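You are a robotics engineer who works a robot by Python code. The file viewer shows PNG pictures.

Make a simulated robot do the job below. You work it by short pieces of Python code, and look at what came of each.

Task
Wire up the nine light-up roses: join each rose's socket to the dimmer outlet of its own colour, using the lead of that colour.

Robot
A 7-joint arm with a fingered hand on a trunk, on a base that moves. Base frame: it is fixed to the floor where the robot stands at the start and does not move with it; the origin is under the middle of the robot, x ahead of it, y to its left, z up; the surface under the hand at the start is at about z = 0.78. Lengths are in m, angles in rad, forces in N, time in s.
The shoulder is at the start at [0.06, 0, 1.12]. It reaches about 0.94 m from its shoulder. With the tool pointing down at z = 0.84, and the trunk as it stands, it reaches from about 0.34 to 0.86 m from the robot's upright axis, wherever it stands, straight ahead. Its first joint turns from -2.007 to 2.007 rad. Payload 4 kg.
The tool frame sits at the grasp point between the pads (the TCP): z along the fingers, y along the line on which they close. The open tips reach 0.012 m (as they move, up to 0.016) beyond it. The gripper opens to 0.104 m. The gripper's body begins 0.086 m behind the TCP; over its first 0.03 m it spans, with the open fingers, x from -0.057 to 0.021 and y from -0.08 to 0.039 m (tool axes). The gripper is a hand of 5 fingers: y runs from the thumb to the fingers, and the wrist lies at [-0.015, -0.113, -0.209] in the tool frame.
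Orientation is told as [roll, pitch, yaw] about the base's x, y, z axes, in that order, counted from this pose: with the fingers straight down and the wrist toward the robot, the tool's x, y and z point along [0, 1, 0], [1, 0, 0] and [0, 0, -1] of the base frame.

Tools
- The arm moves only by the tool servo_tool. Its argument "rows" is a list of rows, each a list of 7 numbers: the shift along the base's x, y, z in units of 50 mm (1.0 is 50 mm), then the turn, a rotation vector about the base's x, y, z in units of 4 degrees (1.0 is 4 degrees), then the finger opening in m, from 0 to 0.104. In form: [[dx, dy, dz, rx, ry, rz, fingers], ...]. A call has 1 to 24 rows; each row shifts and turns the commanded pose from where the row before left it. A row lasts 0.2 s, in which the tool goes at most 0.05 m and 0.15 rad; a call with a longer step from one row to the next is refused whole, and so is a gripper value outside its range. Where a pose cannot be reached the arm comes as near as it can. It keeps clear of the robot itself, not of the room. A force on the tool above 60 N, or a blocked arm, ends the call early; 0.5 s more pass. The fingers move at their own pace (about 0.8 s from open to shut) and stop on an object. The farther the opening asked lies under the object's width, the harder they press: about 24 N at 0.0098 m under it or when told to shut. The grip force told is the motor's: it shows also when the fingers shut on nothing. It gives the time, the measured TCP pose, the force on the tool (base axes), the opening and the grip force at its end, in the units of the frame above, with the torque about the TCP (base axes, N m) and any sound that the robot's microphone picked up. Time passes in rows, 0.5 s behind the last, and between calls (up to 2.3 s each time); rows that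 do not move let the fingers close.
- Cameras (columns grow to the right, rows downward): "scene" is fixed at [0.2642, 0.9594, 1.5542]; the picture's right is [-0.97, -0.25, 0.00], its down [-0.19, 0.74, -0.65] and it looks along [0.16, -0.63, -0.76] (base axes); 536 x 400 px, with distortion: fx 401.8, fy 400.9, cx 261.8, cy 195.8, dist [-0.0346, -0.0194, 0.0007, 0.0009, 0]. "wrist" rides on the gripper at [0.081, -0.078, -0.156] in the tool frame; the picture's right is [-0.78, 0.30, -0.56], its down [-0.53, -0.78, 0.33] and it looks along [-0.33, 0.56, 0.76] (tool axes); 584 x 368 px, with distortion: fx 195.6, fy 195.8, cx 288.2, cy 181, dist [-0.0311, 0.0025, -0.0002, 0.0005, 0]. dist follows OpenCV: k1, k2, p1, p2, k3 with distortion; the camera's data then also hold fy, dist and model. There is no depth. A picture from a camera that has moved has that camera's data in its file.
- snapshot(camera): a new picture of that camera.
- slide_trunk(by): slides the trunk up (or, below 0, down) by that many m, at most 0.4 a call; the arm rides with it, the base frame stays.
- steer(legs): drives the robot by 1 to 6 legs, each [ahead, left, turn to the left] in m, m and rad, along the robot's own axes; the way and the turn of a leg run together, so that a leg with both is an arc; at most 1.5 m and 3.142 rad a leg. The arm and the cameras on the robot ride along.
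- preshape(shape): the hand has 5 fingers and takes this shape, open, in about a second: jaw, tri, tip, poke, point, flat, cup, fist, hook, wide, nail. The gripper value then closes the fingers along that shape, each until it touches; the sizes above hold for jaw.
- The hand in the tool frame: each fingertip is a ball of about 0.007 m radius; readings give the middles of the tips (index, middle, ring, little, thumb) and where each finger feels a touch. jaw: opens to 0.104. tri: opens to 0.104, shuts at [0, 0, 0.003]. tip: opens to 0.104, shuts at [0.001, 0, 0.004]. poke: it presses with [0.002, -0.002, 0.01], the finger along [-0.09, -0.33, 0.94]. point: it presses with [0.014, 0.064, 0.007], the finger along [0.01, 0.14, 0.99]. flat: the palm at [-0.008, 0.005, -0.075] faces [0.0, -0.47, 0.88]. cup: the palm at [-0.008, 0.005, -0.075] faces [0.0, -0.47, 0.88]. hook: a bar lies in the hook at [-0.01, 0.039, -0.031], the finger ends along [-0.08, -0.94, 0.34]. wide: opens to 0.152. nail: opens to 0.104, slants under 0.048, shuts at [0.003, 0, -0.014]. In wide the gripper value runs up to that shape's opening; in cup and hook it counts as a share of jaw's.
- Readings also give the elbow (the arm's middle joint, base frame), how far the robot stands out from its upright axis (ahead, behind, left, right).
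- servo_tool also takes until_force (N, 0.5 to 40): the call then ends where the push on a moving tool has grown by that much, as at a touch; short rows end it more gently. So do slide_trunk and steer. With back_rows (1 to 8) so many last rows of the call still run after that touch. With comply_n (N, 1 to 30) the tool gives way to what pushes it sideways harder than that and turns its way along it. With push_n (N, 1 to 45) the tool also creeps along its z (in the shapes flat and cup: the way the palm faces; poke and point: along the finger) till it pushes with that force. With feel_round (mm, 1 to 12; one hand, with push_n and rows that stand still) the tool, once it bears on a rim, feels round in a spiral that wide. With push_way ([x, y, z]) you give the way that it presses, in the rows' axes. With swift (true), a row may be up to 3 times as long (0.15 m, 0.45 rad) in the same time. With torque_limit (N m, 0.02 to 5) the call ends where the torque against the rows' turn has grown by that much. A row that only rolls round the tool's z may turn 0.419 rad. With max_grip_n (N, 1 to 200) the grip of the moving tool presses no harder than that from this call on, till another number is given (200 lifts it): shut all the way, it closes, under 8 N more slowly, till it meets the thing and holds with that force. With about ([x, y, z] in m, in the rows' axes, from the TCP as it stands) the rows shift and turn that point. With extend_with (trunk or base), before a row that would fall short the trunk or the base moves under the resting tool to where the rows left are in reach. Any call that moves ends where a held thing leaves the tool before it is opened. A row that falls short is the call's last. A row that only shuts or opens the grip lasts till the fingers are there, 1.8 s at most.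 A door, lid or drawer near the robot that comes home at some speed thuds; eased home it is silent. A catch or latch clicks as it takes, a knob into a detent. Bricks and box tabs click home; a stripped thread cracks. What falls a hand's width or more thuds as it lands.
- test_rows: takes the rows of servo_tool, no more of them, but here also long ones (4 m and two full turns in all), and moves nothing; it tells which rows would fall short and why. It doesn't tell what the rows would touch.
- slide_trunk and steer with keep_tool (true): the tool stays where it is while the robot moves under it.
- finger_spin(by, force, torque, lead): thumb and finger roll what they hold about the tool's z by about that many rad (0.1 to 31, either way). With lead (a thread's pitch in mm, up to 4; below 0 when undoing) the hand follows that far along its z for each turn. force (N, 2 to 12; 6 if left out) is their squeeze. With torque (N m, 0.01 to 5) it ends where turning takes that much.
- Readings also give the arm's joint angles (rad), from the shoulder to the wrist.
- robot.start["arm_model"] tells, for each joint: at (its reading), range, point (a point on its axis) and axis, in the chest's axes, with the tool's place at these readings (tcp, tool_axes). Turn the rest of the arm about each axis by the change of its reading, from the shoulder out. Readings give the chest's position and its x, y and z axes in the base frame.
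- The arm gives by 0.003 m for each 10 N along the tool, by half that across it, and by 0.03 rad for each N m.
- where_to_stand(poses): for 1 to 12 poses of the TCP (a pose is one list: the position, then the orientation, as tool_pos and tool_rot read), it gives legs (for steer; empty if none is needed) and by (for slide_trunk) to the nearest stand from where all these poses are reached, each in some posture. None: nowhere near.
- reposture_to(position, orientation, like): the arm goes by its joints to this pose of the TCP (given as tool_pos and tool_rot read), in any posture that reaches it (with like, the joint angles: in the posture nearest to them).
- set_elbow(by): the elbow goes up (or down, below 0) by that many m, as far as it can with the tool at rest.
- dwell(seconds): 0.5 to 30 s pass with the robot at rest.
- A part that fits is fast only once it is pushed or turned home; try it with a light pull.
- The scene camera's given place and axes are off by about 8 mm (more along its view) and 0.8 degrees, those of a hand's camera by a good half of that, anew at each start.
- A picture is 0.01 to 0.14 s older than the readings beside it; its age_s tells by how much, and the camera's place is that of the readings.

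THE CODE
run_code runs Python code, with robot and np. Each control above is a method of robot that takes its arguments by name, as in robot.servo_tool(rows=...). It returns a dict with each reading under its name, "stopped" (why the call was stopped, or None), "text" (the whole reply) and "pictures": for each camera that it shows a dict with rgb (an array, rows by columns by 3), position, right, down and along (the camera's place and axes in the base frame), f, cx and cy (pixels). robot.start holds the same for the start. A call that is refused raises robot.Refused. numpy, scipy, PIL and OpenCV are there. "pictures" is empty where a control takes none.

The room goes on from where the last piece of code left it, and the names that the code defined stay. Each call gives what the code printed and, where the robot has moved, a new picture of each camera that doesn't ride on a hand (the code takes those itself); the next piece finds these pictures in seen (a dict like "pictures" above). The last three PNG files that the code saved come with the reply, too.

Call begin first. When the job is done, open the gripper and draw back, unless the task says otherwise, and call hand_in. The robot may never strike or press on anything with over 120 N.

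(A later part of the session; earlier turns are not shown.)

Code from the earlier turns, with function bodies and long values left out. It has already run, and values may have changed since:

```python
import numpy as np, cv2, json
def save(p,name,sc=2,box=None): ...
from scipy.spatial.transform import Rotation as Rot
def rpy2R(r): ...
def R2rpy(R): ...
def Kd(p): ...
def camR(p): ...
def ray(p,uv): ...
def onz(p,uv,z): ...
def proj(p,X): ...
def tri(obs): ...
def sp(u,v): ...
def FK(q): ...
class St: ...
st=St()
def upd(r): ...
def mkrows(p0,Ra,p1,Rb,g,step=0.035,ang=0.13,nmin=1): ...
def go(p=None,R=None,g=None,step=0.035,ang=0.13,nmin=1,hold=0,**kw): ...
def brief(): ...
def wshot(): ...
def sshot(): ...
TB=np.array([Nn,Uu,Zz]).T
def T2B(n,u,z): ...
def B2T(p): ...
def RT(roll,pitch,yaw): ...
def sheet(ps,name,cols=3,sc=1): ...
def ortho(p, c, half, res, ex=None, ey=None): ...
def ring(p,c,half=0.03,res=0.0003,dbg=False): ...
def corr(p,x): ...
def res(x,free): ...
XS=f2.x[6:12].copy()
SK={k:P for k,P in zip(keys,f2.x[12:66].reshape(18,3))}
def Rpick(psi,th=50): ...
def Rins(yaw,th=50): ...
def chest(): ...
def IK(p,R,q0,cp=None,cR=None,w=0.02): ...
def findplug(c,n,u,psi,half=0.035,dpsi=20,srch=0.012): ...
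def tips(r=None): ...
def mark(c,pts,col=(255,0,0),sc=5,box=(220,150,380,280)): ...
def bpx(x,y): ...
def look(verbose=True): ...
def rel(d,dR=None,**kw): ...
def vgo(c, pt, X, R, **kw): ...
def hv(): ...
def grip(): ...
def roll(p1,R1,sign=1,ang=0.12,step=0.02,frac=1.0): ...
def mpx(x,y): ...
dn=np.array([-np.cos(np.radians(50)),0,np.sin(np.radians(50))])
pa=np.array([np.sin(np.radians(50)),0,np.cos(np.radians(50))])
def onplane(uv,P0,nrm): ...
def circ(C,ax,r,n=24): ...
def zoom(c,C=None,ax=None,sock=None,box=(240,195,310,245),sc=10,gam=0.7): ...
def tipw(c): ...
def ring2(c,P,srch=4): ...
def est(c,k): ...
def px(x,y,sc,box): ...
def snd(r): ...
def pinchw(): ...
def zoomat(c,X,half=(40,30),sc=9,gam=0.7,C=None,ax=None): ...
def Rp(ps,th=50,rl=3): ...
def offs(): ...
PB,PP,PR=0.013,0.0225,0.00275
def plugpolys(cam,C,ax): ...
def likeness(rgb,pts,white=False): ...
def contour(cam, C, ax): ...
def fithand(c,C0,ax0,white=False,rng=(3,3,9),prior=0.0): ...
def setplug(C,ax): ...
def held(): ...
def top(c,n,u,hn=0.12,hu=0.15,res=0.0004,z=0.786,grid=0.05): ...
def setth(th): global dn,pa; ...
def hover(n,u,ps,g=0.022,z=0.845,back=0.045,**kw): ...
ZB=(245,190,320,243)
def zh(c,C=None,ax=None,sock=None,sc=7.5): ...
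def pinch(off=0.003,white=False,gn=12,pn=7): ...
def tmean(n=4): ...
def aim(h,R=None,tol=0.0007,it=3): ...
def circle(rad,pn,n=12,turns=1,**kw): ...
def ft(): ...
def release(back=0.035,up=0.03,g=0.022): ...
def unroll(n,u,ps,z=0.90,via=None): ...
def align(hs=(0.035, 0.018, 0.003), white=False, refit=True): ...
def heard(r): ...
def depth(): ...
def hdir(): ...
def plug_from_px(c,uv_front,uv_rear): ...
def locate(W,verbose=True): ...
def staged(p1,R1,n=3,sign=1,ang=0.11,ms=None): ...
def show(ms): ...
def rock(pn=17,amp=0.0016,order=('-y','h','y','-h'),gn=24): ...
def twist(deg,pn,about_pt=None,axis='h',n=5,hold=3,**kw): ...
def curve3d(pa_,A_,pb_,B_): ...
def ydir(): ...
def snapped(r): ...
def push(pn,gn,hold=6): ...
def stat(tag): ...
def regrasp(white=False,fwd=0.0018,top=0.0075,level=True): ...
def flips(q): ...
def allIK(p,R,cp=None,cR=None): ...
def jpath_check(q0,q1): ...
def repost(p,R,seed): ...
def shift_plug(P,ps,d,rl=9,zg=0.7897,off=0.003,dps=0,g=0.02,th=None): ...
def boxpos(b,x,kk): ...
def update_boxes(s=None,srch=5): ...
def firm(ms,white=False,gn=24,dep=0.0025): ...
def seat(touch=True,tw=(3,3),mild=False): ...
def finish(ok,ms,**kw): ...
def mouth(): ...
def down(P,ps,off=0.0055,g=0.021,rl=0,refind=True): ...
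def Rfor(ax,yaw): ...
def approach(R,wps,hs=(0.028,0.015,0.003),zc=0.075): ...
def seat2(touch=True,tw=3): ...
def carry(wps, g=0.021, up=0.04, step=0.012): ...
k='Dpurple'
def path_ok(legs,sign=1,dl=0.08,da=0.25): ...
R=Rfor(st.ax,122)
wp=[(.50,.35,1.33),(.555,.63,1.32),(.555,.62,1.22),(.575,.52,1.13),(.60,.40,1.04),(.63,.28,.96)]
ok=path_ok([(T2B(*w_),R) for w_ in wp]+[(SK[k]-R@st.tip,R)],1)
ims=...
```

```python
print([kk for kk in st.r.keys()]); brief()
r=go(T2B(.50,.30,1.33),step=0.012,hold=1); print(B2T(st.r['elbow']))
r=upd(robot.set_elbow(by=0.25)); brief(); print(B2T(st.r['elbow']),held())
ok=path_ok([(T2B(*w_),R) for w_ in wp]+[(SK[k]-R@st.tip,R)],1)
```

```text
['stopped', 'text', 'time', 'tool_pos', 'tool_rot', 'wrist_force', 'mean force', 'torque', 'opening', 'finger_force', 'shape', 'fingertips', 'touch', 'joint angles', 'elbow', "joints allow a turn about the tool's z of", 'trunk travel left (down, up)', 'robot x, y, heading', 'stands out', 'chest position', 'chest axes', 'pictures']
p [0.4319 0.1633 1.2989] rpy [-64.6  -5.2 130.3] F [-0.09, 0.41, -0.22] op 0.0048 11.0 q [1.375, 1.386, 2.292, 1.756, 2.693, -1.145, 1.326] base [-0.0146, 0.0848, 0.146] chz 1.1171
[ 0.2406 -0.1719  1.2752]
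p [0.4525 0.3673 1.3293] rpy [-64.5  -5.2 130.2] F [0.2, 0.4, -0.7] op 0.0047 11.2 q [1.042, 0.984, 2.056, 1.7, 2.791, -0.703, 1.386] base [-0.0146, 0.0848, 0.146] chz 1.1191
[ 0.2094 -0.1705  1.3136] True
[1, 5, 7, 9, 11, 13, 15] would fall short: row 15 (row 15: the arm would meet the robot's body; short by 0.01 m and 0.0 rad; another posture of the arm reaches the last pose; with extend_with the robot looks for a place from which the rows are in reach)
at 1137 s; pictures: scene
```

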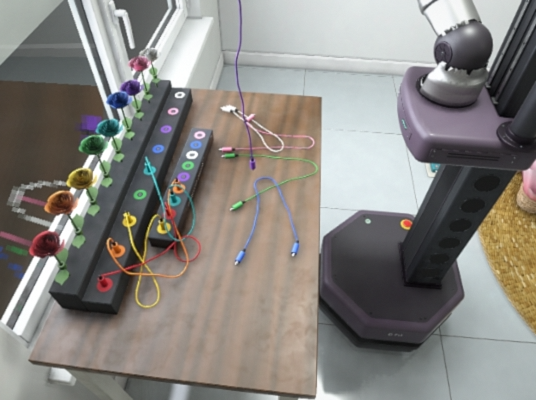

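```python
ims=[]
for i,w_ in enumerate(wp[:5]):
    r=go(T2B(*w_),step=0.012 if i!=2 else 0.007,hold=6 if i==1 else 1); print(held(),ft(),heard(r),B2T(r['elbow']))
    if not held(): break
    if i in(2,3,4): s=sshot(); ims.append(cv2.resize(s['rgb'][130:380,100:330],None,fx=2.5,fy=2.5,interpolation=cv2.INTER_CUBIC))
sheet(ims,'a.png',3,1); brief()
r=upd(robot.set_elbow(by=0.2)); brief(); print(B2T(st.r['elbow']),held())
ok=path_ok([(T2B(*wp[-1]),R),(SK[k]-R@st.tip-[0,0,.015],R)],1); save(zh(wshot(),st.C,st.ax),'b.png',1)
```

```text
True F(nuz) [ 0.3 -0.5  0.2] T [-0.    0.04  0.  ] [] [ 0.2463 -0.142   1.3161]
True F(nuz) [-0.  -0.1 -0.2] T [-0.   -0.01  0.  ] [] [0.3411 0.1082 1.3299]
True F(nuz) [ 0.5 -0.4  0.9] T [-0.01  0.01 -0.02] [] [0.3567 0.0838 1.3106]
True F(nuz) [ 1.  -0.5 -0.8] T [-0.02 -0.01 -0.03] [] [ 0.3668 -0.0091  1.2527]
True F(nuz) [ 0.1 -0.  -0.7] T [-0.02 -0.01  0.01] [] [ 0.3489 -0.1121  1.1339]
p [0.5352 0.4828 1.0399] rpy [-64.6  -5.  130.4] F [0.1, 0.0, -0.7] op 0.0044 10.4 q [0.597, 1.532, 1.576, 1.702, 2.122, -0.337, 1.382] base [-0.0146, 0.0848, 0.146] chz 1.1202
p [0.5354 0.4827 1.0402] rpy [-64.6  -5.  130.4] F [0.4, -0.1, -0.9] op 0.0043 10.3 q [0.586, 1.361, 1.429, 1.702, 2.707, -0.227, 0.93] base [-0.0146, 0.0848, 0.146] chz 1.1175
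[ 0.3497 -0.1039  1.1873] True
[2, 4] every row is in reach
at 1161 s; pictures: scene, a.png, b.png
```

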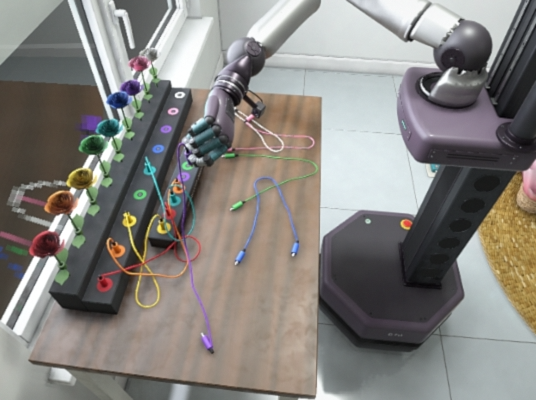

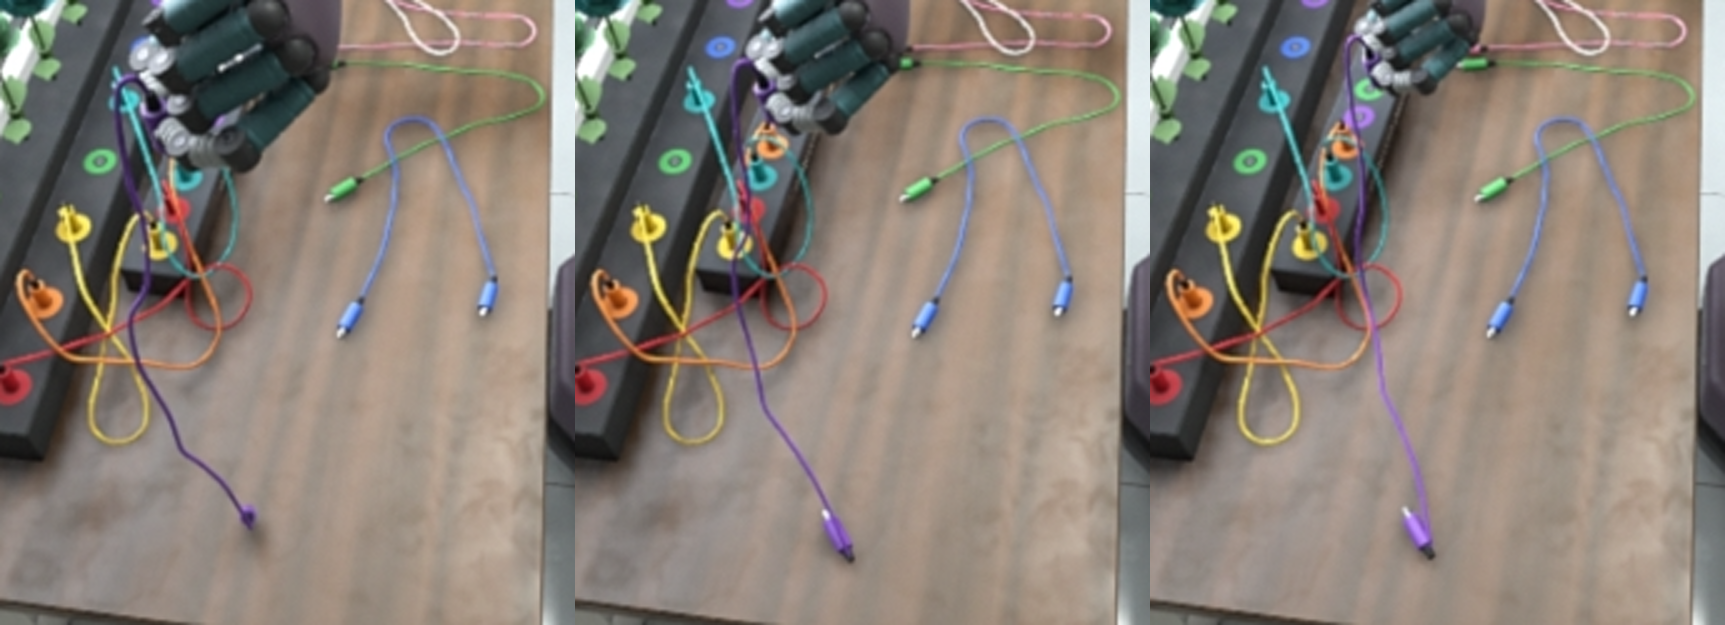

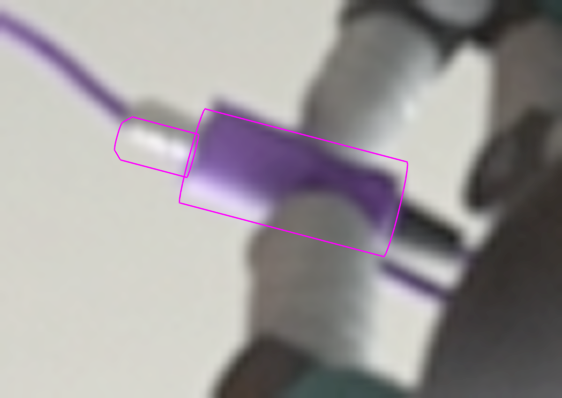

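```python
go(T2B(.63,.28,.96),step=0.012,hold=1); grip(); print(offs()); c=look(False)
C,ax=fithand(c,st.C,st.ax,False,rng=(4,3,14)); save(zh(c,C,ax,sc=10),'b.png',1); s=sshot(); save(s['rgb'][130:380,100:330],'a.png',3)
```

```text
op 0.0044 ff 10.9 tips [0.0041, 0.0082, -0.0129] [0.0015, -0.0126, -0.0141] touch [[0.0019, 0.0043, -0.0097], None, None, None, [0.0019, -0.0077, -0.0112]] F [0.5, 0.1, -0.3] t 1164.1
[3.9 2.4]
fit [-1.06 -1.27  8.19] 0.68 C [ 6.9 -4.4 -9.6] ax [0.881 0.057 0.469]
at 1164 s; pictures: scene, b.png, a.png
```

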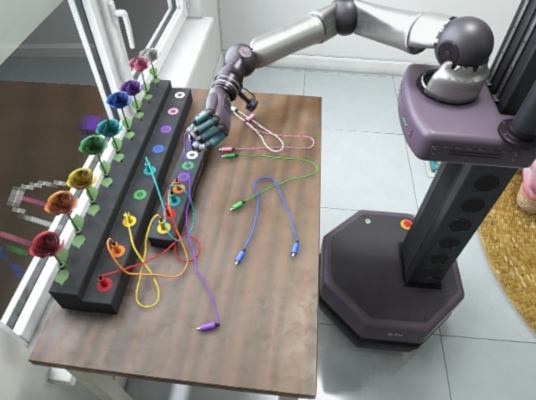

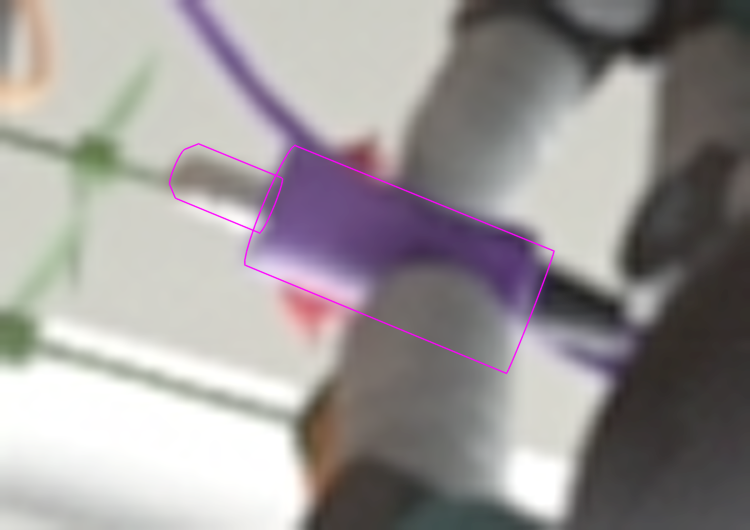

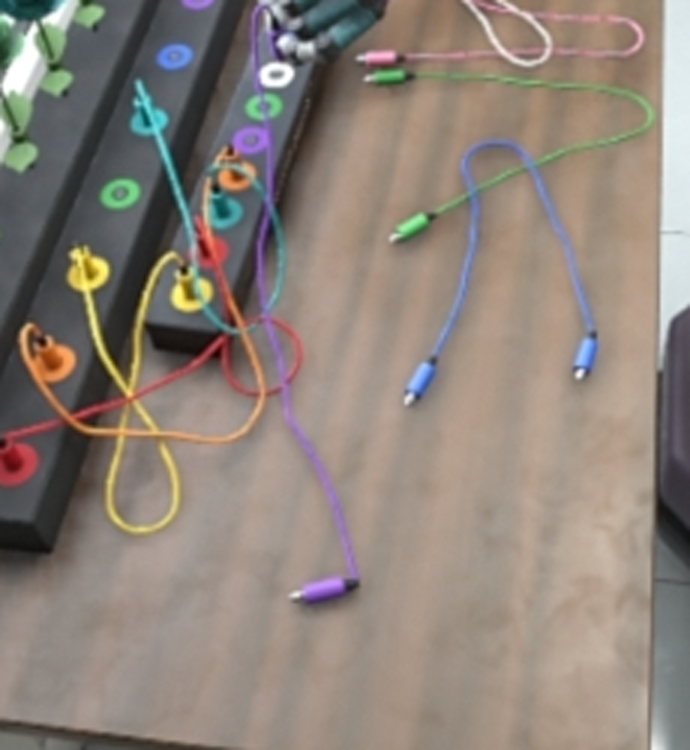

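```python
def refit(dep=None,white=False,rng=(3,3,8),n=3):
    o=[]
    for i in range(n): go(nmin=1); x=offs(); o.append(x if x is not None else [np.nan,np.nan])
    o=np.nanmean(o,0); c=look(False)
    if dep is None: dep=0.0025+max(0,(o.mean()-1.6))*0.0009
    C0=st.C+(dep-(st.C-st.G)@dn)*dn; C,ax=fithand(c,C0,st.ax,white,rng=rng); setplug(C+[0,-0.0004,0],ax); print('offs',o.round(1),'dep',round(dep,4)); return zh(c,st.C,st.ax)
setplug(C,ax); go(T2B(.655,.25,.925),step=0.012,hold=1); m=refit()
R=Rfor(st.ax,122); print(path_ok([(SK[k]-R@st.tip-[0,0,.015],R)],1))
ok=approach(R,[(.66,.245,.92)]); c=st.c; save(zh(c,st.C,st.ax,k,sc=10),'a.png',1); save(m,'b.png',1); print(offs())
```

```text
fit [ 0.55 -0.49 -7.49] 0.69 C [ 7.  -4.8 -8.6] ax [ 0.881 -0.073  0.468]
offs [2.3 2.8] dep 0.0033
[2] every row is in reach
True
F(nuz) [ 0.8 -0.  -0.4] T [ 0.01 -0.   -0.01]
p [0.6308 0.347  0.887 ] rpy [-64.6  -4.1 130.3] F [-0.2, 0.4, 0.0] op 0.0039 10.9 q [0.778, 1.895, 1.557, 1.384, 2.426, -0.679, 0.607] base [-0.0146, 0.0848, 0.146] chz 1.1192
est [-2.4 -3.1 42.6] filt [-2.4 -3.1 42.6] rings 4 ax [2.2 1.2]
est [-0.8  0.1 27.7] filt [-0.6  0.2 27.8] rings 3 ax [2.2 1.1]
est [ 0.3  0.5 15.9] filt [ 0.1  0.1 15.6] rings 3 ax [2.1 1.2]
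est [2.5 1.4 4.3] filt [ 1.1 -0.3  3.7] rings 1 ax [2.2 1.4]
est [0.5 0.3 3.2] filt [0.1 0.  2.8] rings 1 ax [2.2 1.3]
F(nuz) [ 0.   0.  -0.6] T [0.03 0.01 0.01] cam [0.565  0.0959 0.8359]
[2.4 4.5]
at 1173 s; pictures: scene, a.png, b.png
```

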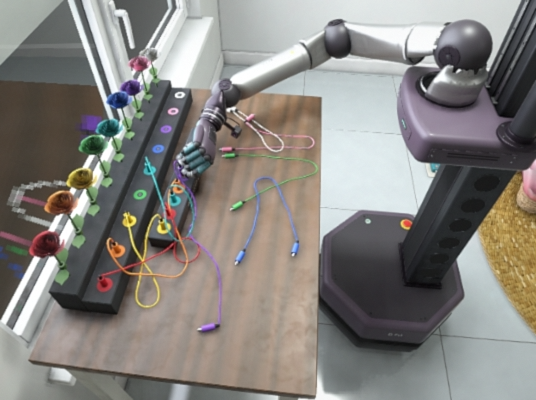

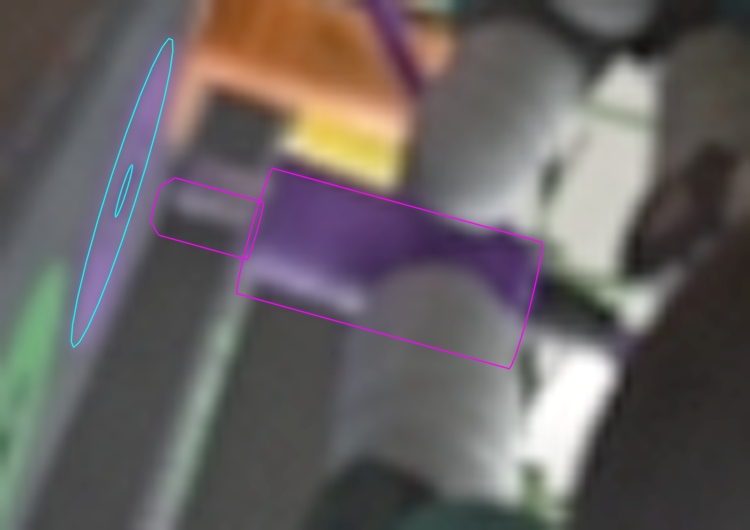

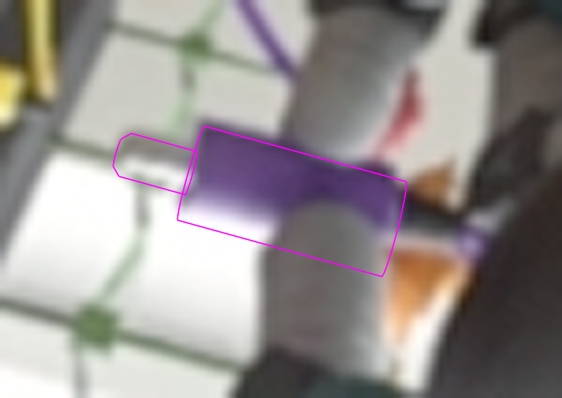

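```python
rel(-0.0014*ydir()+0.0007*hdir(),step=0.002); ok,ms=seat2(); finish(ok,ms,up=0.04)
```

```text
STOPPED: stopped in row 7: the force on the tool changed by as much as was asked; the commanded pose now lies on the row's line, as far along as the tool got
STOPPED: stopped in row 3: the held thing left the tool; the commanded pose is now the measured one
touch d -1.8 Fh -0.3 Fy 1.3 Fz 0.3 None eh 1.1 0.0 24.2 []
LOST
end d -1.8 Fh -0.3 Fy 1.3 Fz 0.3 None eh 1.1 0.0 24.2 []
no snap
at 1178 s; pictures: scene, a.png
```

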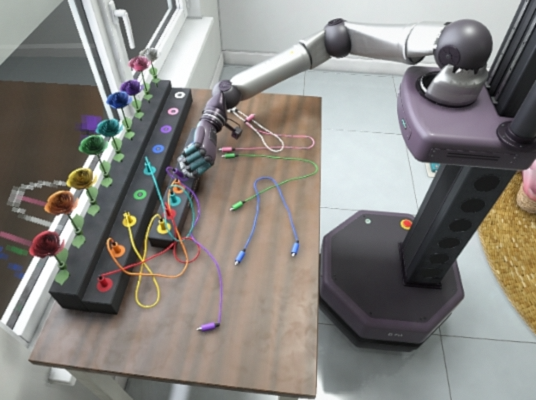

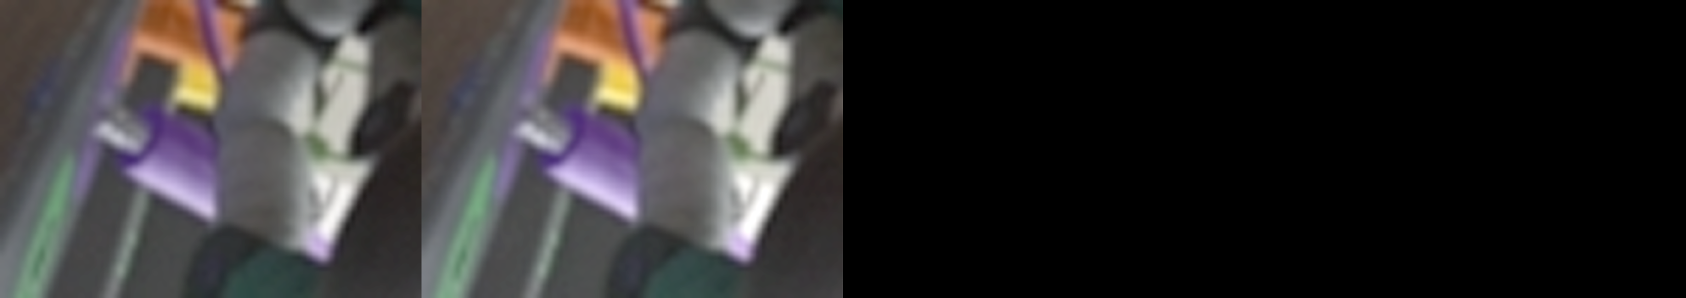

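```python
a=np.mean([wshot()['rgb'].astype(float) for i in range(3)],0).astype(np.uint8); save(a,'a.png',8,(245,165,345,255))
b=np.mean([sshot()['rgb'].astype(float) for i in range(4)],0).astype(np.uint8); save(b,'b.png',10,(145,140,225,220)); print(ZB)
```

```text
(245, 190, 320, 243)
at 1178 s; pictures: a.png, b.png
```

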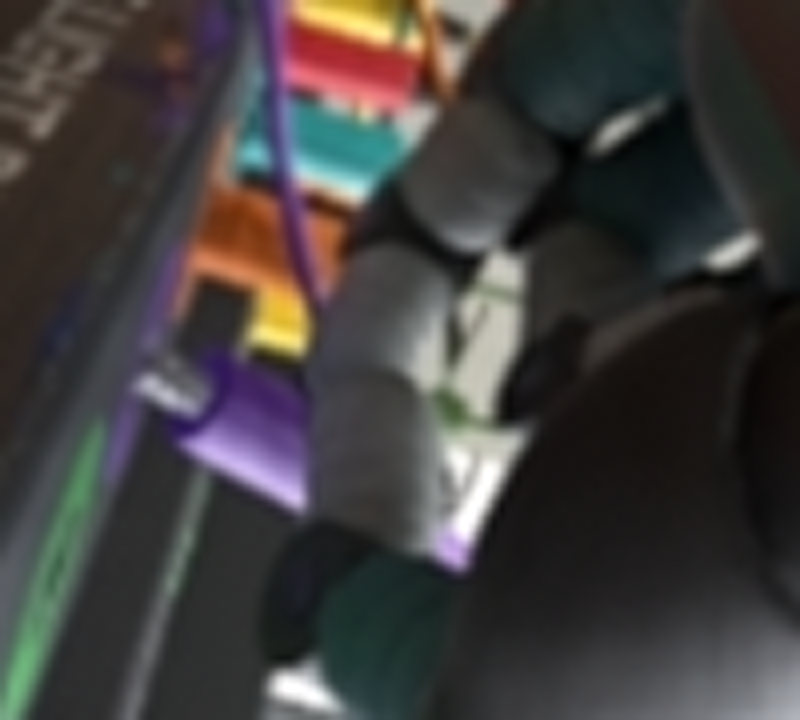

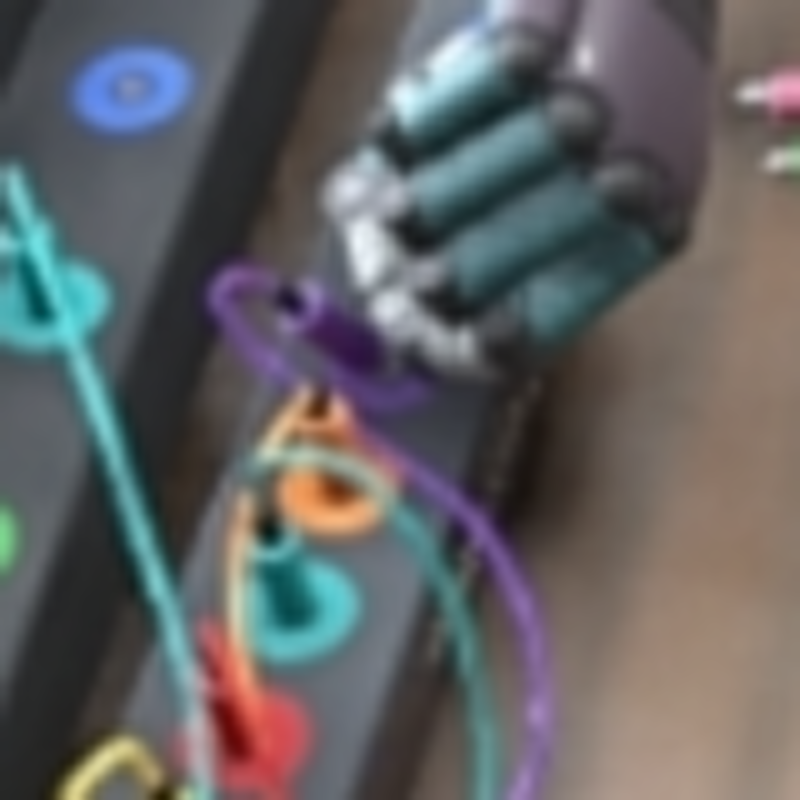

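```python
c=look(False); s=corr(sshot(),XS); s['rgb']=b; c['rgb']=a
print(proj(c,[SK[k]]),proj(s,[SK[k],SK['Dteal'],SK['Dteal']+[0,0,.026],SK['Dorange']+[0,0,.036]]))
from scipy.optimize import least_squares
def mk(x):
    up=TB@np.array([x[0],x[1],1.]); up/=np.linalg.norm(up); tip=SK[k]+TB@np.array([x[2],x[3],x[4]])*1e-3; return tip,up
bw=(245,165,345,255); bs=(145,140,225,220)
def res(x):
    tip,up=mk(x); r=[]
    r+=list(proj(c,tip+0.0095*up)[0]-px(197,402,8,bw)); r+=list(proj(c,tip+0.002*up)[0]-px(152,376,8,bw))
    q=proj(c,[tip+0.012*up,tip+0.030*up]); d=q[1]-q[0]; r.append((np.degrees(np.arctan2(d[1],d[0]))-27)/4)
    r+=list(1.5*(proj(s,tip+0.0355*up)[0]-px(303,305,10,bs))); r+=[x[2]/1.5,x[3]/1.5,(x[4]+1)/1.5]
    return r
f=least_squares(res,[0.6,0,0,0,-1]); print(f.x.round(2),np.round(f.fun,1)); tip,up=mk(f.x); print('up',B2T(up),np.degrees(np.arccos(up[2])))
Cw=tip+PP*up; Ct=c['TR'].T@(Cw-c['TP']); axt=c['TR'].T@(-up); print(Ct,axt); save(zh(c,Ct,axt,k,sc=10),'a.png',1)
```

```text
[[262.52   209.5393]] [[183.1016 176.3083]
 [173.8129 200.5307]
 [171.9719 193.4273]
 [176.2077 178.0804]]
[ 0.44  0.3   0.74 -0.7  -0.8 ] [ 0.4 -0.3 -0.4 -0.3 -0.1 -0.3 -0.2  0.5 -0.5  0.1]
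up [0.3858 0.2683 0.8827] 28.02893610207691
[ 0.0032 -0.0047  0.003 ] [ 0.9954 -0.0863 -0.0436]
at 1178 s; pictures: a.png
```

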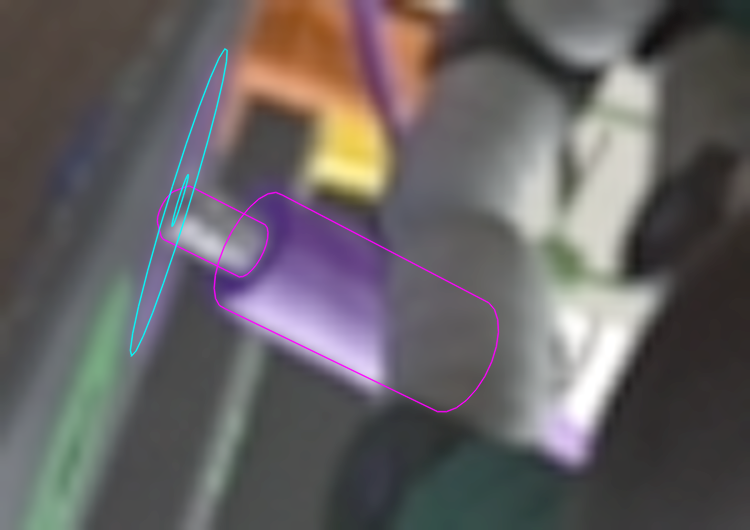

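```python
go(g=0.022,nmin=2,hold=1,max_grip_n=6); c=look(False); m0=zh(c,Ct,axt,k)
fw=TB@np.array([np.cos(np.radians(46)),np.sin(np.radians(46)),0]); d_=fw-(fw@up)*up; d_/=np.linalg.norm(d_)
A=np.c_[pa,np.cross(dn,pa),dn]; Bm=np.c_[-up,np.cross(d_,-up),d_]; Rg=Bm@A.T; print(np.degrees(Rot.from_matrix(Rg@st.R.T).magnitude()))
Cs=st.G+0.0055*pa+0.0008*dn+np.array([0,-0.002,0])
print(path_ok([(Cw-0.012*d_-Rg@Cs,Rg)]))
vgo(c,Cs,Cw-0.014*d_+[0,0,0.002],Rg,step=0.003,ang=0.07,hold=1); c=look(False); print(ft(),st.r.get('touch'))
Ct=c['TR'].T@(Cw-c['TP']); axt=c['TR'].T@(-up); print(Ct,axt); sheet([m0,zh(c,Ct,axt,k)],'a.png',2,1.3)
b=np.mean([sshot()['rgb'].astype(float) for i in range(3)],0).astype(np.uint8); save(b,'b.png',8,(145,140,225,220))
```

```text
34.10599121076277
[3] every row is in reach
True
F(nuz) [ 0.1  1.1 -0.4] T [-0.02  0.03  0.02] None
[ 0.0019 -0.0013  0.0029] [ 0.8837 -0.0031  0.468 ]
at 1181 s; pictures: scene, a.png, b.png
```

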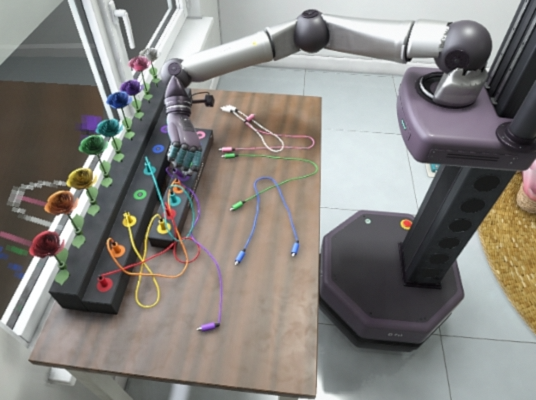

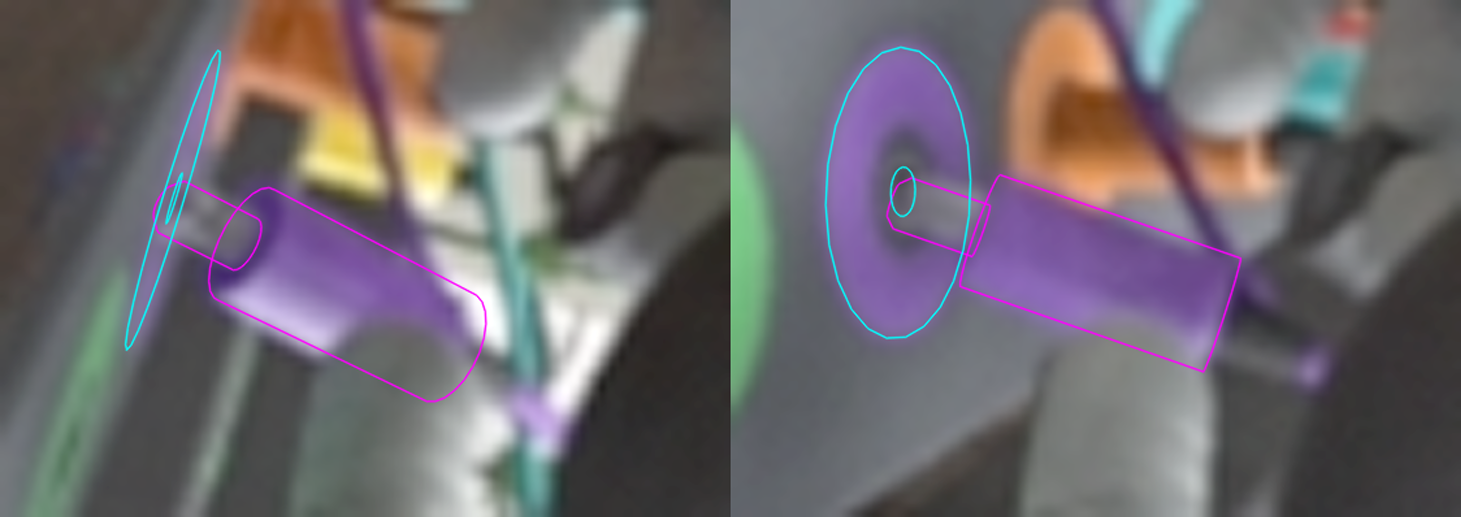

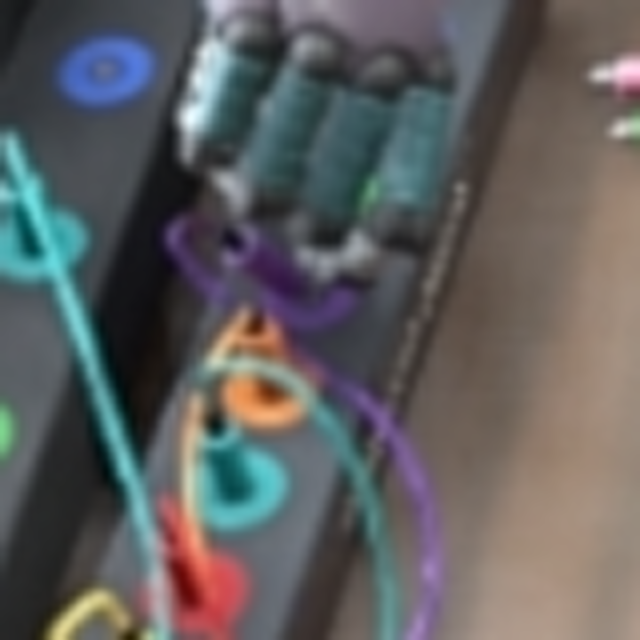

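```python
vgo(c,Cs,Cw-0.005*d_,Rg,step=0.002,hold=1); c=look(False); print(ft(),st.r.get('touch')); f_=lambda c:zh(c,c['TR'].T@(Cw-c['TP']),c['TR'].T@(-up),k); ms=[f_(c)]
vgo(c,Cs,Cw+0.0005*d_,Rg,step=0.0015,hold=1); c=look(False); print(ft(),st.r.get('touch')); ms.append(f_(c))
go(g=0,nmin=4,max_grip_n=7); grip(); print(offs()); c=look(False); ms.append(f_(c))
if held():
    C,ax=fithand(c,Cs+0.001*dn,pa,False,rng=(3,3,8)); setplug(C,ax); ms.append(zh(c,C,ax,k))
sheet(ms,'a.png',4,0.75)
```

```text
F(nuz) [0.1 0.4 0. ] T [0.04 0.04 0.01] None
F(nuz) [ 0.1 -0.   0.7] T [ 0.01  0.03 -0.04] None
op 0.0075 ff 7.1 tips [0.0045, 0.0105, -0.0142] [0.0016, -0.0136, -0.0166] touch [[0.0037, 0.0057, -0.0144], None, None, None, [0.0025, -0.0068, -0.0155]] F [0.05, 0.26, 0.15] t 1186.0
[0.2 0.5]
fit [-0.37  0.73 -2.11] 0.65 C [  6.7  -1.3 -10.5] ax [ 0.882 -0.037  0.469]
at 1186 s; pictures: scene, a.png
```

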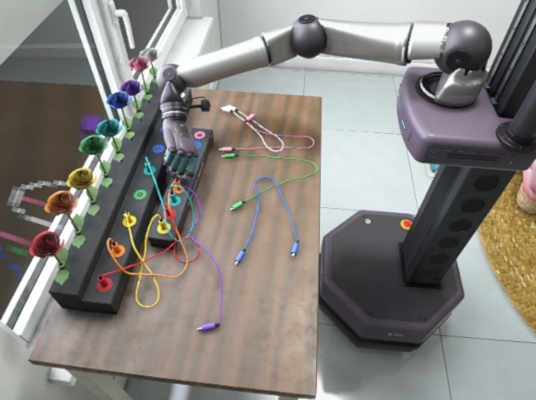

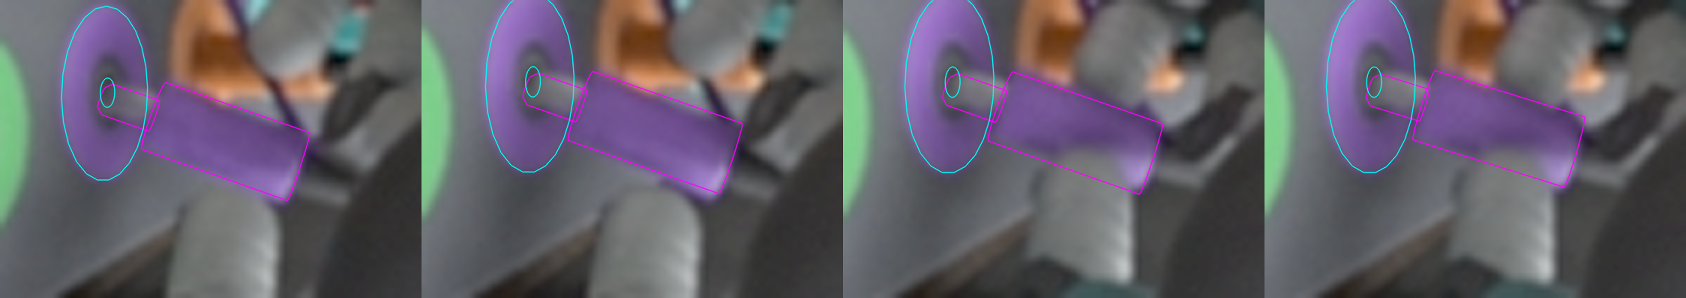

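```python
go(nmin=4,max_grip_n=11); grip(); print(offs())
R=Rfor(st.ax,124); t0=st.p+st.R@st.tip; R0=st.R.copy(); rv=Rot.from_matrix(R@R0.T).as_rotvec(); n=14
rows=[list(map(float,np.r_[0,0,0,rv/n/np.radians(4),0]))]*n+[[0,0,0,0,0,0,0]]*2
r=upd(robot.servo_tool(rows=rows,about=list(map(float,st.R@st.tip)))); grip(); print(offs(),ft()); c=look(False)
C,ax=fithand(c,st.C,st.ax,False,rng=(2,2,6)); setplug(C,ax); print('tip',B2T(tipw(c)-SK[k])*1000,c['nring'],'cam',B2T(c['position'])); save(zh(c,C,ax,k,sc=10),'a.png',1)
```

```text
op 0.0061 ff 10.6 tips [0.0029, 0.0086, -0.0134] [0.0027, -0.0132, -0.0145] touch [[0.0027, 0.0051, -0.0144], None, None, None, [0.0037, -0.0078, -0.0149]] F [-0.45, 0.43, 0.34] t 1186.9
[-0.8 -0.8]
op 0.0061 ff 10.9 tips [0.0029, 0.0086, -0.0134] [0.0027, -0.0132, -0.0145] touch [[0.0048, 0.0051, -0.0134], None, None, None, [0.002, -0.0063, -0.015]] F [-0.4, 1.34, 2.12] t 1190.7
[-0.9 -0.1] F(nuz) [-0.2  1.4  2.1] T [ 0.05  0.04 -0.05]
fit [-0.24 -0.62  1.83] 0.6 C [  6.5  -1.9 -10.6] ax [ 0.883 -0.005  0.469]
tip [ 1.9438  0.4723 -1.8852] 1 cam [0.5748 0.0904 0.8323]
at 1191 s; pictures: scene, a.png
```

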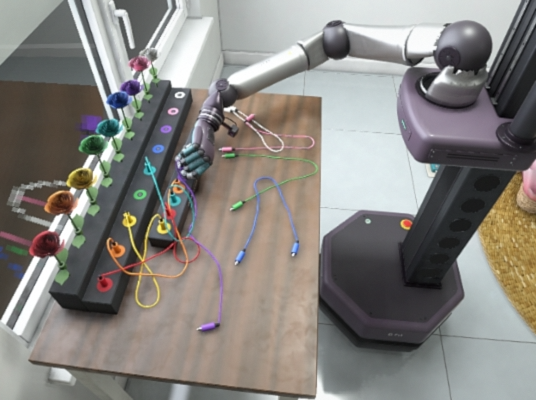

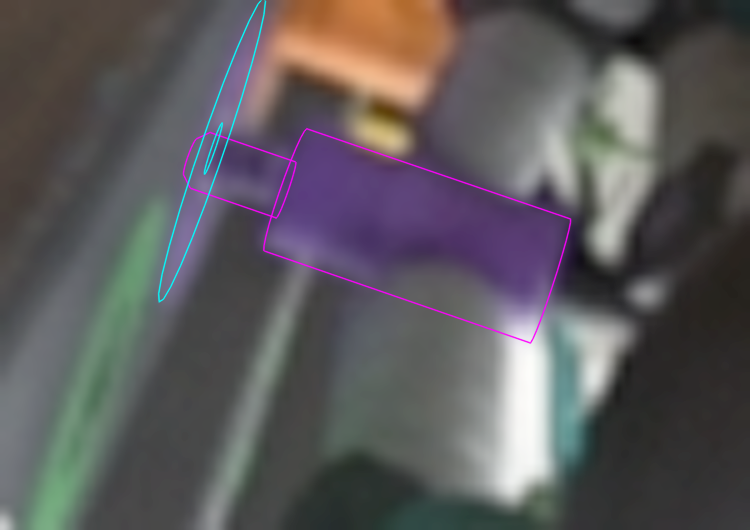

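```python
print(depth()); ok,ms=seat2(False); finish(ok,ms,up=0.04)
```

```text
31.507906458548838
4 30.3 F(nuz) [-0.3  1.   3.4] T [-0.02  0.1  -0.03] 0.0062 22.6 []
8 27.2 F(nuz) [-0.3  0.6  6.6] T [-0.05  0.08  0.  ] 0.0062 21.9 []
not entering
end d 27.2 Fh -0.4 Fy -0.6 Fz 6.6 [0.7 0.9] eh -22.6 0.0062 21.9 []
no snap
at 1195 s; pictures: scene, a.png
```

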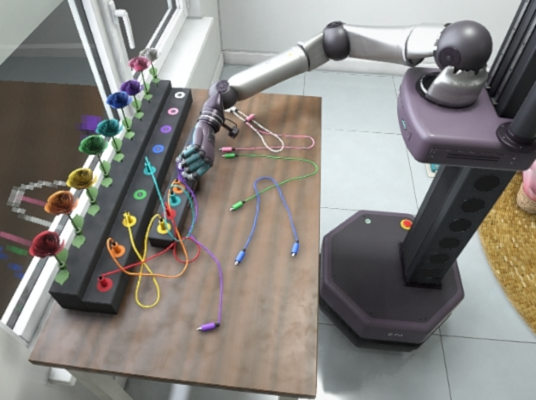

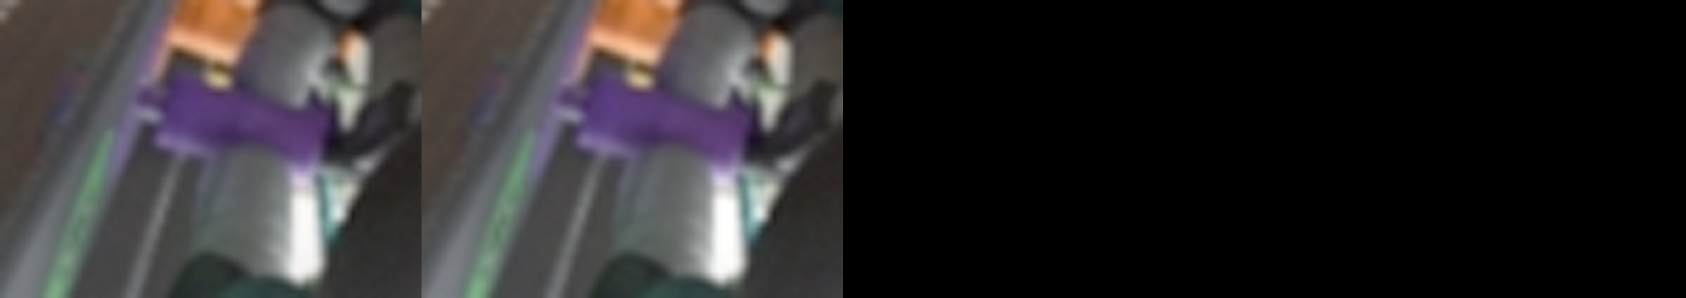

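```python
print(k,SK[k],st.p,st.r['tool_pos'],st.tip,st.C); c=look(False); print(c['TP'],c['nring'],B2T(tipw(c)-SK[k])); print(st.R-c['TR'])
```

```text
Dpurple [0.6279 0.3408 0.8185] [0.6352 0.349  0.8364] [0.6352, 0.349, 0.8364] [ 0.0263 -0.002  -0.0001] [ 0.0065 -0.0019 -0.0106]
[0.6376 0.35   0.8377] 0 [ 0.0021  0.0004 -0.0046]
[[ 1.2848  0.9428 -0.4657]
 [ 0.3869 -1.5593 -0.0514]
 [ 1.2138 -0.5435 -0.3708]]
at 1195 s; pictures: none, as the robot has not moved
```

```python
import types,builtins,dis
R0=np.array([[0,1,0],[1,0,0],[0,0,-1.]]); upd(st.r); print(np.abs(st.R-c['TR']).max(),depth())
def gl(co):
    o={i.argval for i in dis.get_instructions(co) if i.opname=='LOAD_GLOBAL'}
    for x in co.co_consts:
        if isinstance(x,types.CodeType): o|=gl(x)
    return o
U={}
for nm,fn in list(globals().items()):
    if isinstance(fn,types.FunctionType) and fn.__globals__ is globals():
        for g_ in gl(fn.__code__):
            if g_ in globals() and not callable(globals()[g_]) and not isinstance(globals()[g_],types.ModuleType): U.setdefault(g_,[]).append(nm)
print({a_:b_[:3] for a_,b_ in U.items()})
```

```text
0.0020065278469622583 -5.922176130254808
{'R0': ['rpy2R', 'R2rpy'], 'AM': ['FK'], 'st': ['upd', 'go', 'brief'], 'robot': ['go', 'wshot', 'sshot'], 'TB': ['T2B', 'B2T', 'RT'], 'Uu': ['ortho', 'ring', 'circle'], 'Nn': ['ortho', 'ring', 'circle'], 's': ['res'], 'c': ['res'], 'bs': ['res'], 'bw': ['res'], 'Zz': ['Rpick', 'Rins', 'zoom'], 'RNG': ['IK'], 'done': ['locate', 'release', 'update_boxes'], 'XW': ['locate'], 'SK': ['locate', 'zoom', 'est'], 'k': ['locate', 'pinchw', 'aim'], 'CR': ['locate'], 'CT': ['locate', 'onplane', 'twist'], 'ZT': ['findplug'], 'TC': ['onplane', 'zoom', 'fithand'], 'PP': ['plugpolys', 'setplug'], 'PB': ['plugpolys', 'contour', 'regrasp'],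 'PR': ['plugpolys'], 'PRE': ['Rfor'], 'GP2': ['pinchw'], 'dn': ['offs', 'pinch', 'regrasp'], 'pa': ['pinch', 'regrasp'], 'ZB': ['zh'], 'XS': ['show', 'update_boxes'], 'HP': ['jpath_check'], 'SK0': ['boxpos', 'update_boxes'], 'BOX': ['update_boxes'], 'REF': ['update_boxes'], 'Cw': ['f_'], 'up': ['f_']}
at 1195 s; pictures: none, as the robot has not moved
```

```python
def seat3(tw=3):
    ms=[]; ok=False
    for fn in [lambda:push(13,22),lambda:push(17,24,4),lambda:twist(tw,18,mouth(),axis='y',n=8)]:
        if not held(): print('LOST'); break
        if fn(): ok=True; break
    if ok: push(16,24)
    stat('end'); ms.append(zh(wshot())); return ok,ms
ok,ms=seat3(); finish(ok,ms,up=0.04)
```

```text
13 -10.4 F(nuz) [-0.6  1.5  9.2] T [-0.07  0.15  0.02] 0.0063 22.0 ['heard: snap']
16 -10.5 F(nuz) [ 1.8  1.1 15.7] T [-0.14  0.18 -0.02] 0.0065 24.4 []
end d -10.5 Fh -2.1 Fy -0.1 Fz 15.7 [1.3 0.5] eh -1.9 0.0065 24.4 []
SNAP
rel F(nuz) [ 0.7 -0.2  0.9] T [0. 0. 0.] None
F(nuz) [ 0.3 -0.1  0.3] T [ 0.    0.02 -0.01]
at 1204 s; pictures: scene, a.png
```

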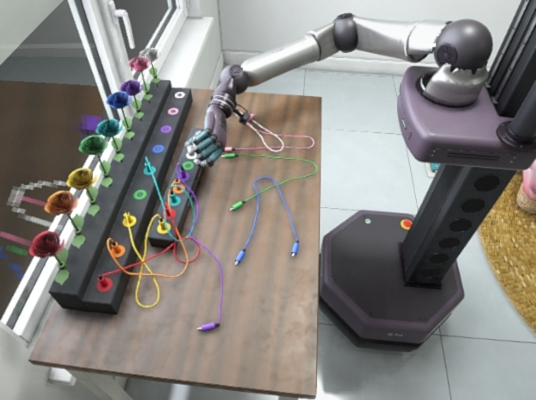

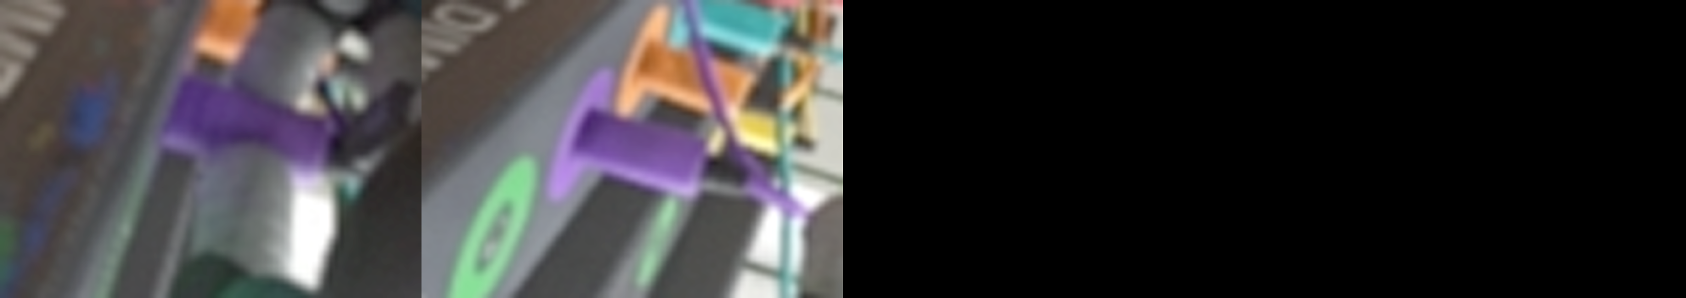

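```python
k='Dgreen'
Ra=Rp(20,st.th,0)[0]
if path_ok([(T2B(.58,.20,.97),st.R),(T2B(.42,.20,.93),Ra),(T2B(.53,.30,.78),Rp(43,st.th,0)[0])],-1):
    unroll(.42,.20,20,z=0.94,via=(.58,.20,.97)); go(hold=1); brief(); c=look(False); save(top(c,.50,.15,.19,.26,0.0005),'a.png',1)
```

```text
[2, 14, 17] every row is in reach
p [0.3903 0.259  0.9265] rpy [ 27.6  -0.1 -62. ] F [-0.4, -0.01, 0.04] op 0.0226 0.0 q [0.293, 0.939, 1.164, 2.295, 1.398, -1.543, 0.187] base [-0.0146, 0.0848, 0.146] chz 1.1203
at 1212 s; pictures: scene, a.png
```

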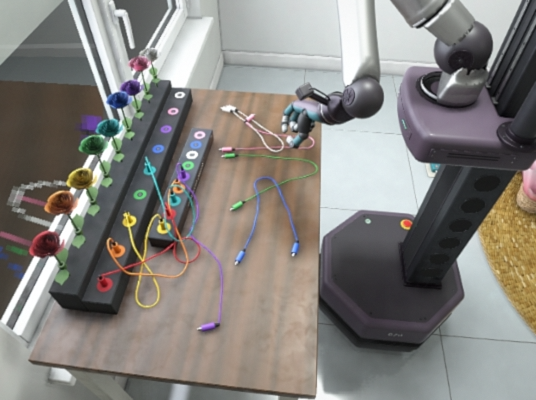

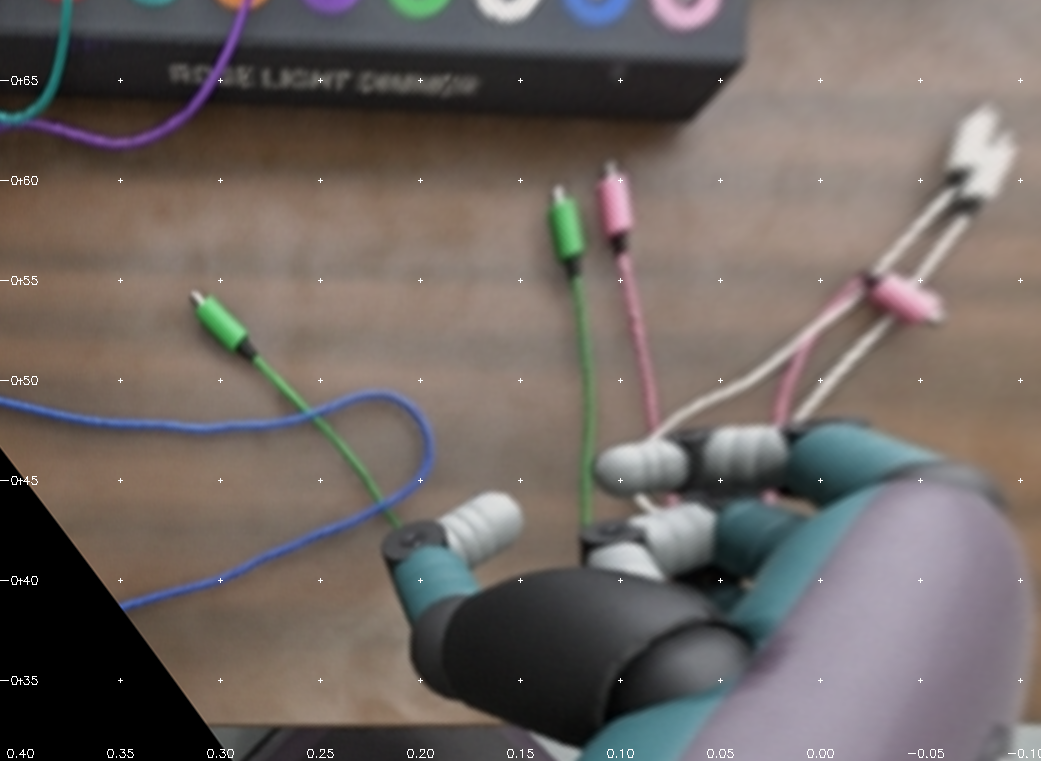

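```python
P,ps,im=hover(.5285,.2995,43); down(P,ps); ms=pinch(0.0055); firm(ms); sheet(ms,'a.png',4,0.75)
R=Rfor(st.ax,122); Ra=Rp(5,st.th,0)[0]
ok=held() and path_ok([(T2B(.59,.17,.82),Ra),(T2B(.57,.16,.90),R),(T2B(.65,.20,.91),R),(SK[k]-R@st.tip-[0,0,.015],R)],1)
if ok:
    go(T2B(.57,.25,.80),Rp(28,st.th,0)[0],step=0.012); go(T2B(.595,.17,.82),Ra,step=0.012); print(staged(T2B(.58,.15,.90),R,sign=1)); brief()
    s=sshot(); save(s['rgb'][90:290,130:330],'b.png',4)
```

```text
plug [0.5282 0.2995 0.786 ] 44.0 3165
refind [ 0.  -0.5  0. ] 2.0 3091
STOPPED: stopped in row 8: the force on the tool changed by as much as was asked; the commanded pose now lies on the row's line, as far along as the tool got
down [-4.4 -4.1  2.2] [None, None, None, None, [-0.0018, -0.021, -0.0075]]
op 0.0063 ff 11.7 tips [0.005, 0.0096, -0.0143] [0.0024, -0.0128, -0.0159] touch [[0.002, 0.0059, -0.0124], None, None, None, [0.0033, -0.0089, -0.0127]] F [0.01, -0.54, 5.65] t 1223.6
z 0.7871
fit [ 0.2  -1.17 -2.05] 0.67 C [  7.5  -2.2 -10.9] ax [ 0.882 -0.036  0.469]
op 0.0054 ff 5.5 tips [0.0041, 0.009, -0.014] [0.0035, -0.0133, -0.0153] touch [[0.0027, 0.0034, -0.012], None, None, None, [0.0019, -0.008, -0.013]] F [0.6, 0.2, 0.2] t 1225.1
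[2.4 2.8]
fit [ 0.31 -0.97 -2.93] 0.67 C [  7.8  -3.2 -10.7] ax [ 0.88  -0.087  0.468]
op 0.0041 ff 10.9 tips [0.006, 0.008, -0.0129] [0.0035, -0.0133, -0.0153] touch [[0.0068, 0.0044, -0.0102], None, None, None, [0.0058, -0.0083, -0.0095]] F [-0.02, 0.24, 0.15] t 1226.5
fit [ 0.91  0.25 -2.91] 0.64 C [ 7.9 -3.  -9. ] ax [ 0.875 -0.137  0.465]
[2. 4.]
[3, 15, 17, 19] every row is in reach
0.0045 10.8 [1.8 2.7] | 0.0045 11.2 [1.7 2.7] | 0.0045 11.2 [2.3 1.9] | 
True
p [0.5525 0.2318 0.9023] rpy [-64.4  -7.8 130.3] F [0.0, -0.2, 0.1] op 0.0045 11.2 q [1.189, 1.915, 1.489, 1.663, 2.473, -0.806, 0.579] base [-0.0146, 0.0848, 0.146] chz 1.1231
at 1238 s; pictures: scene, a.png, b.png
```

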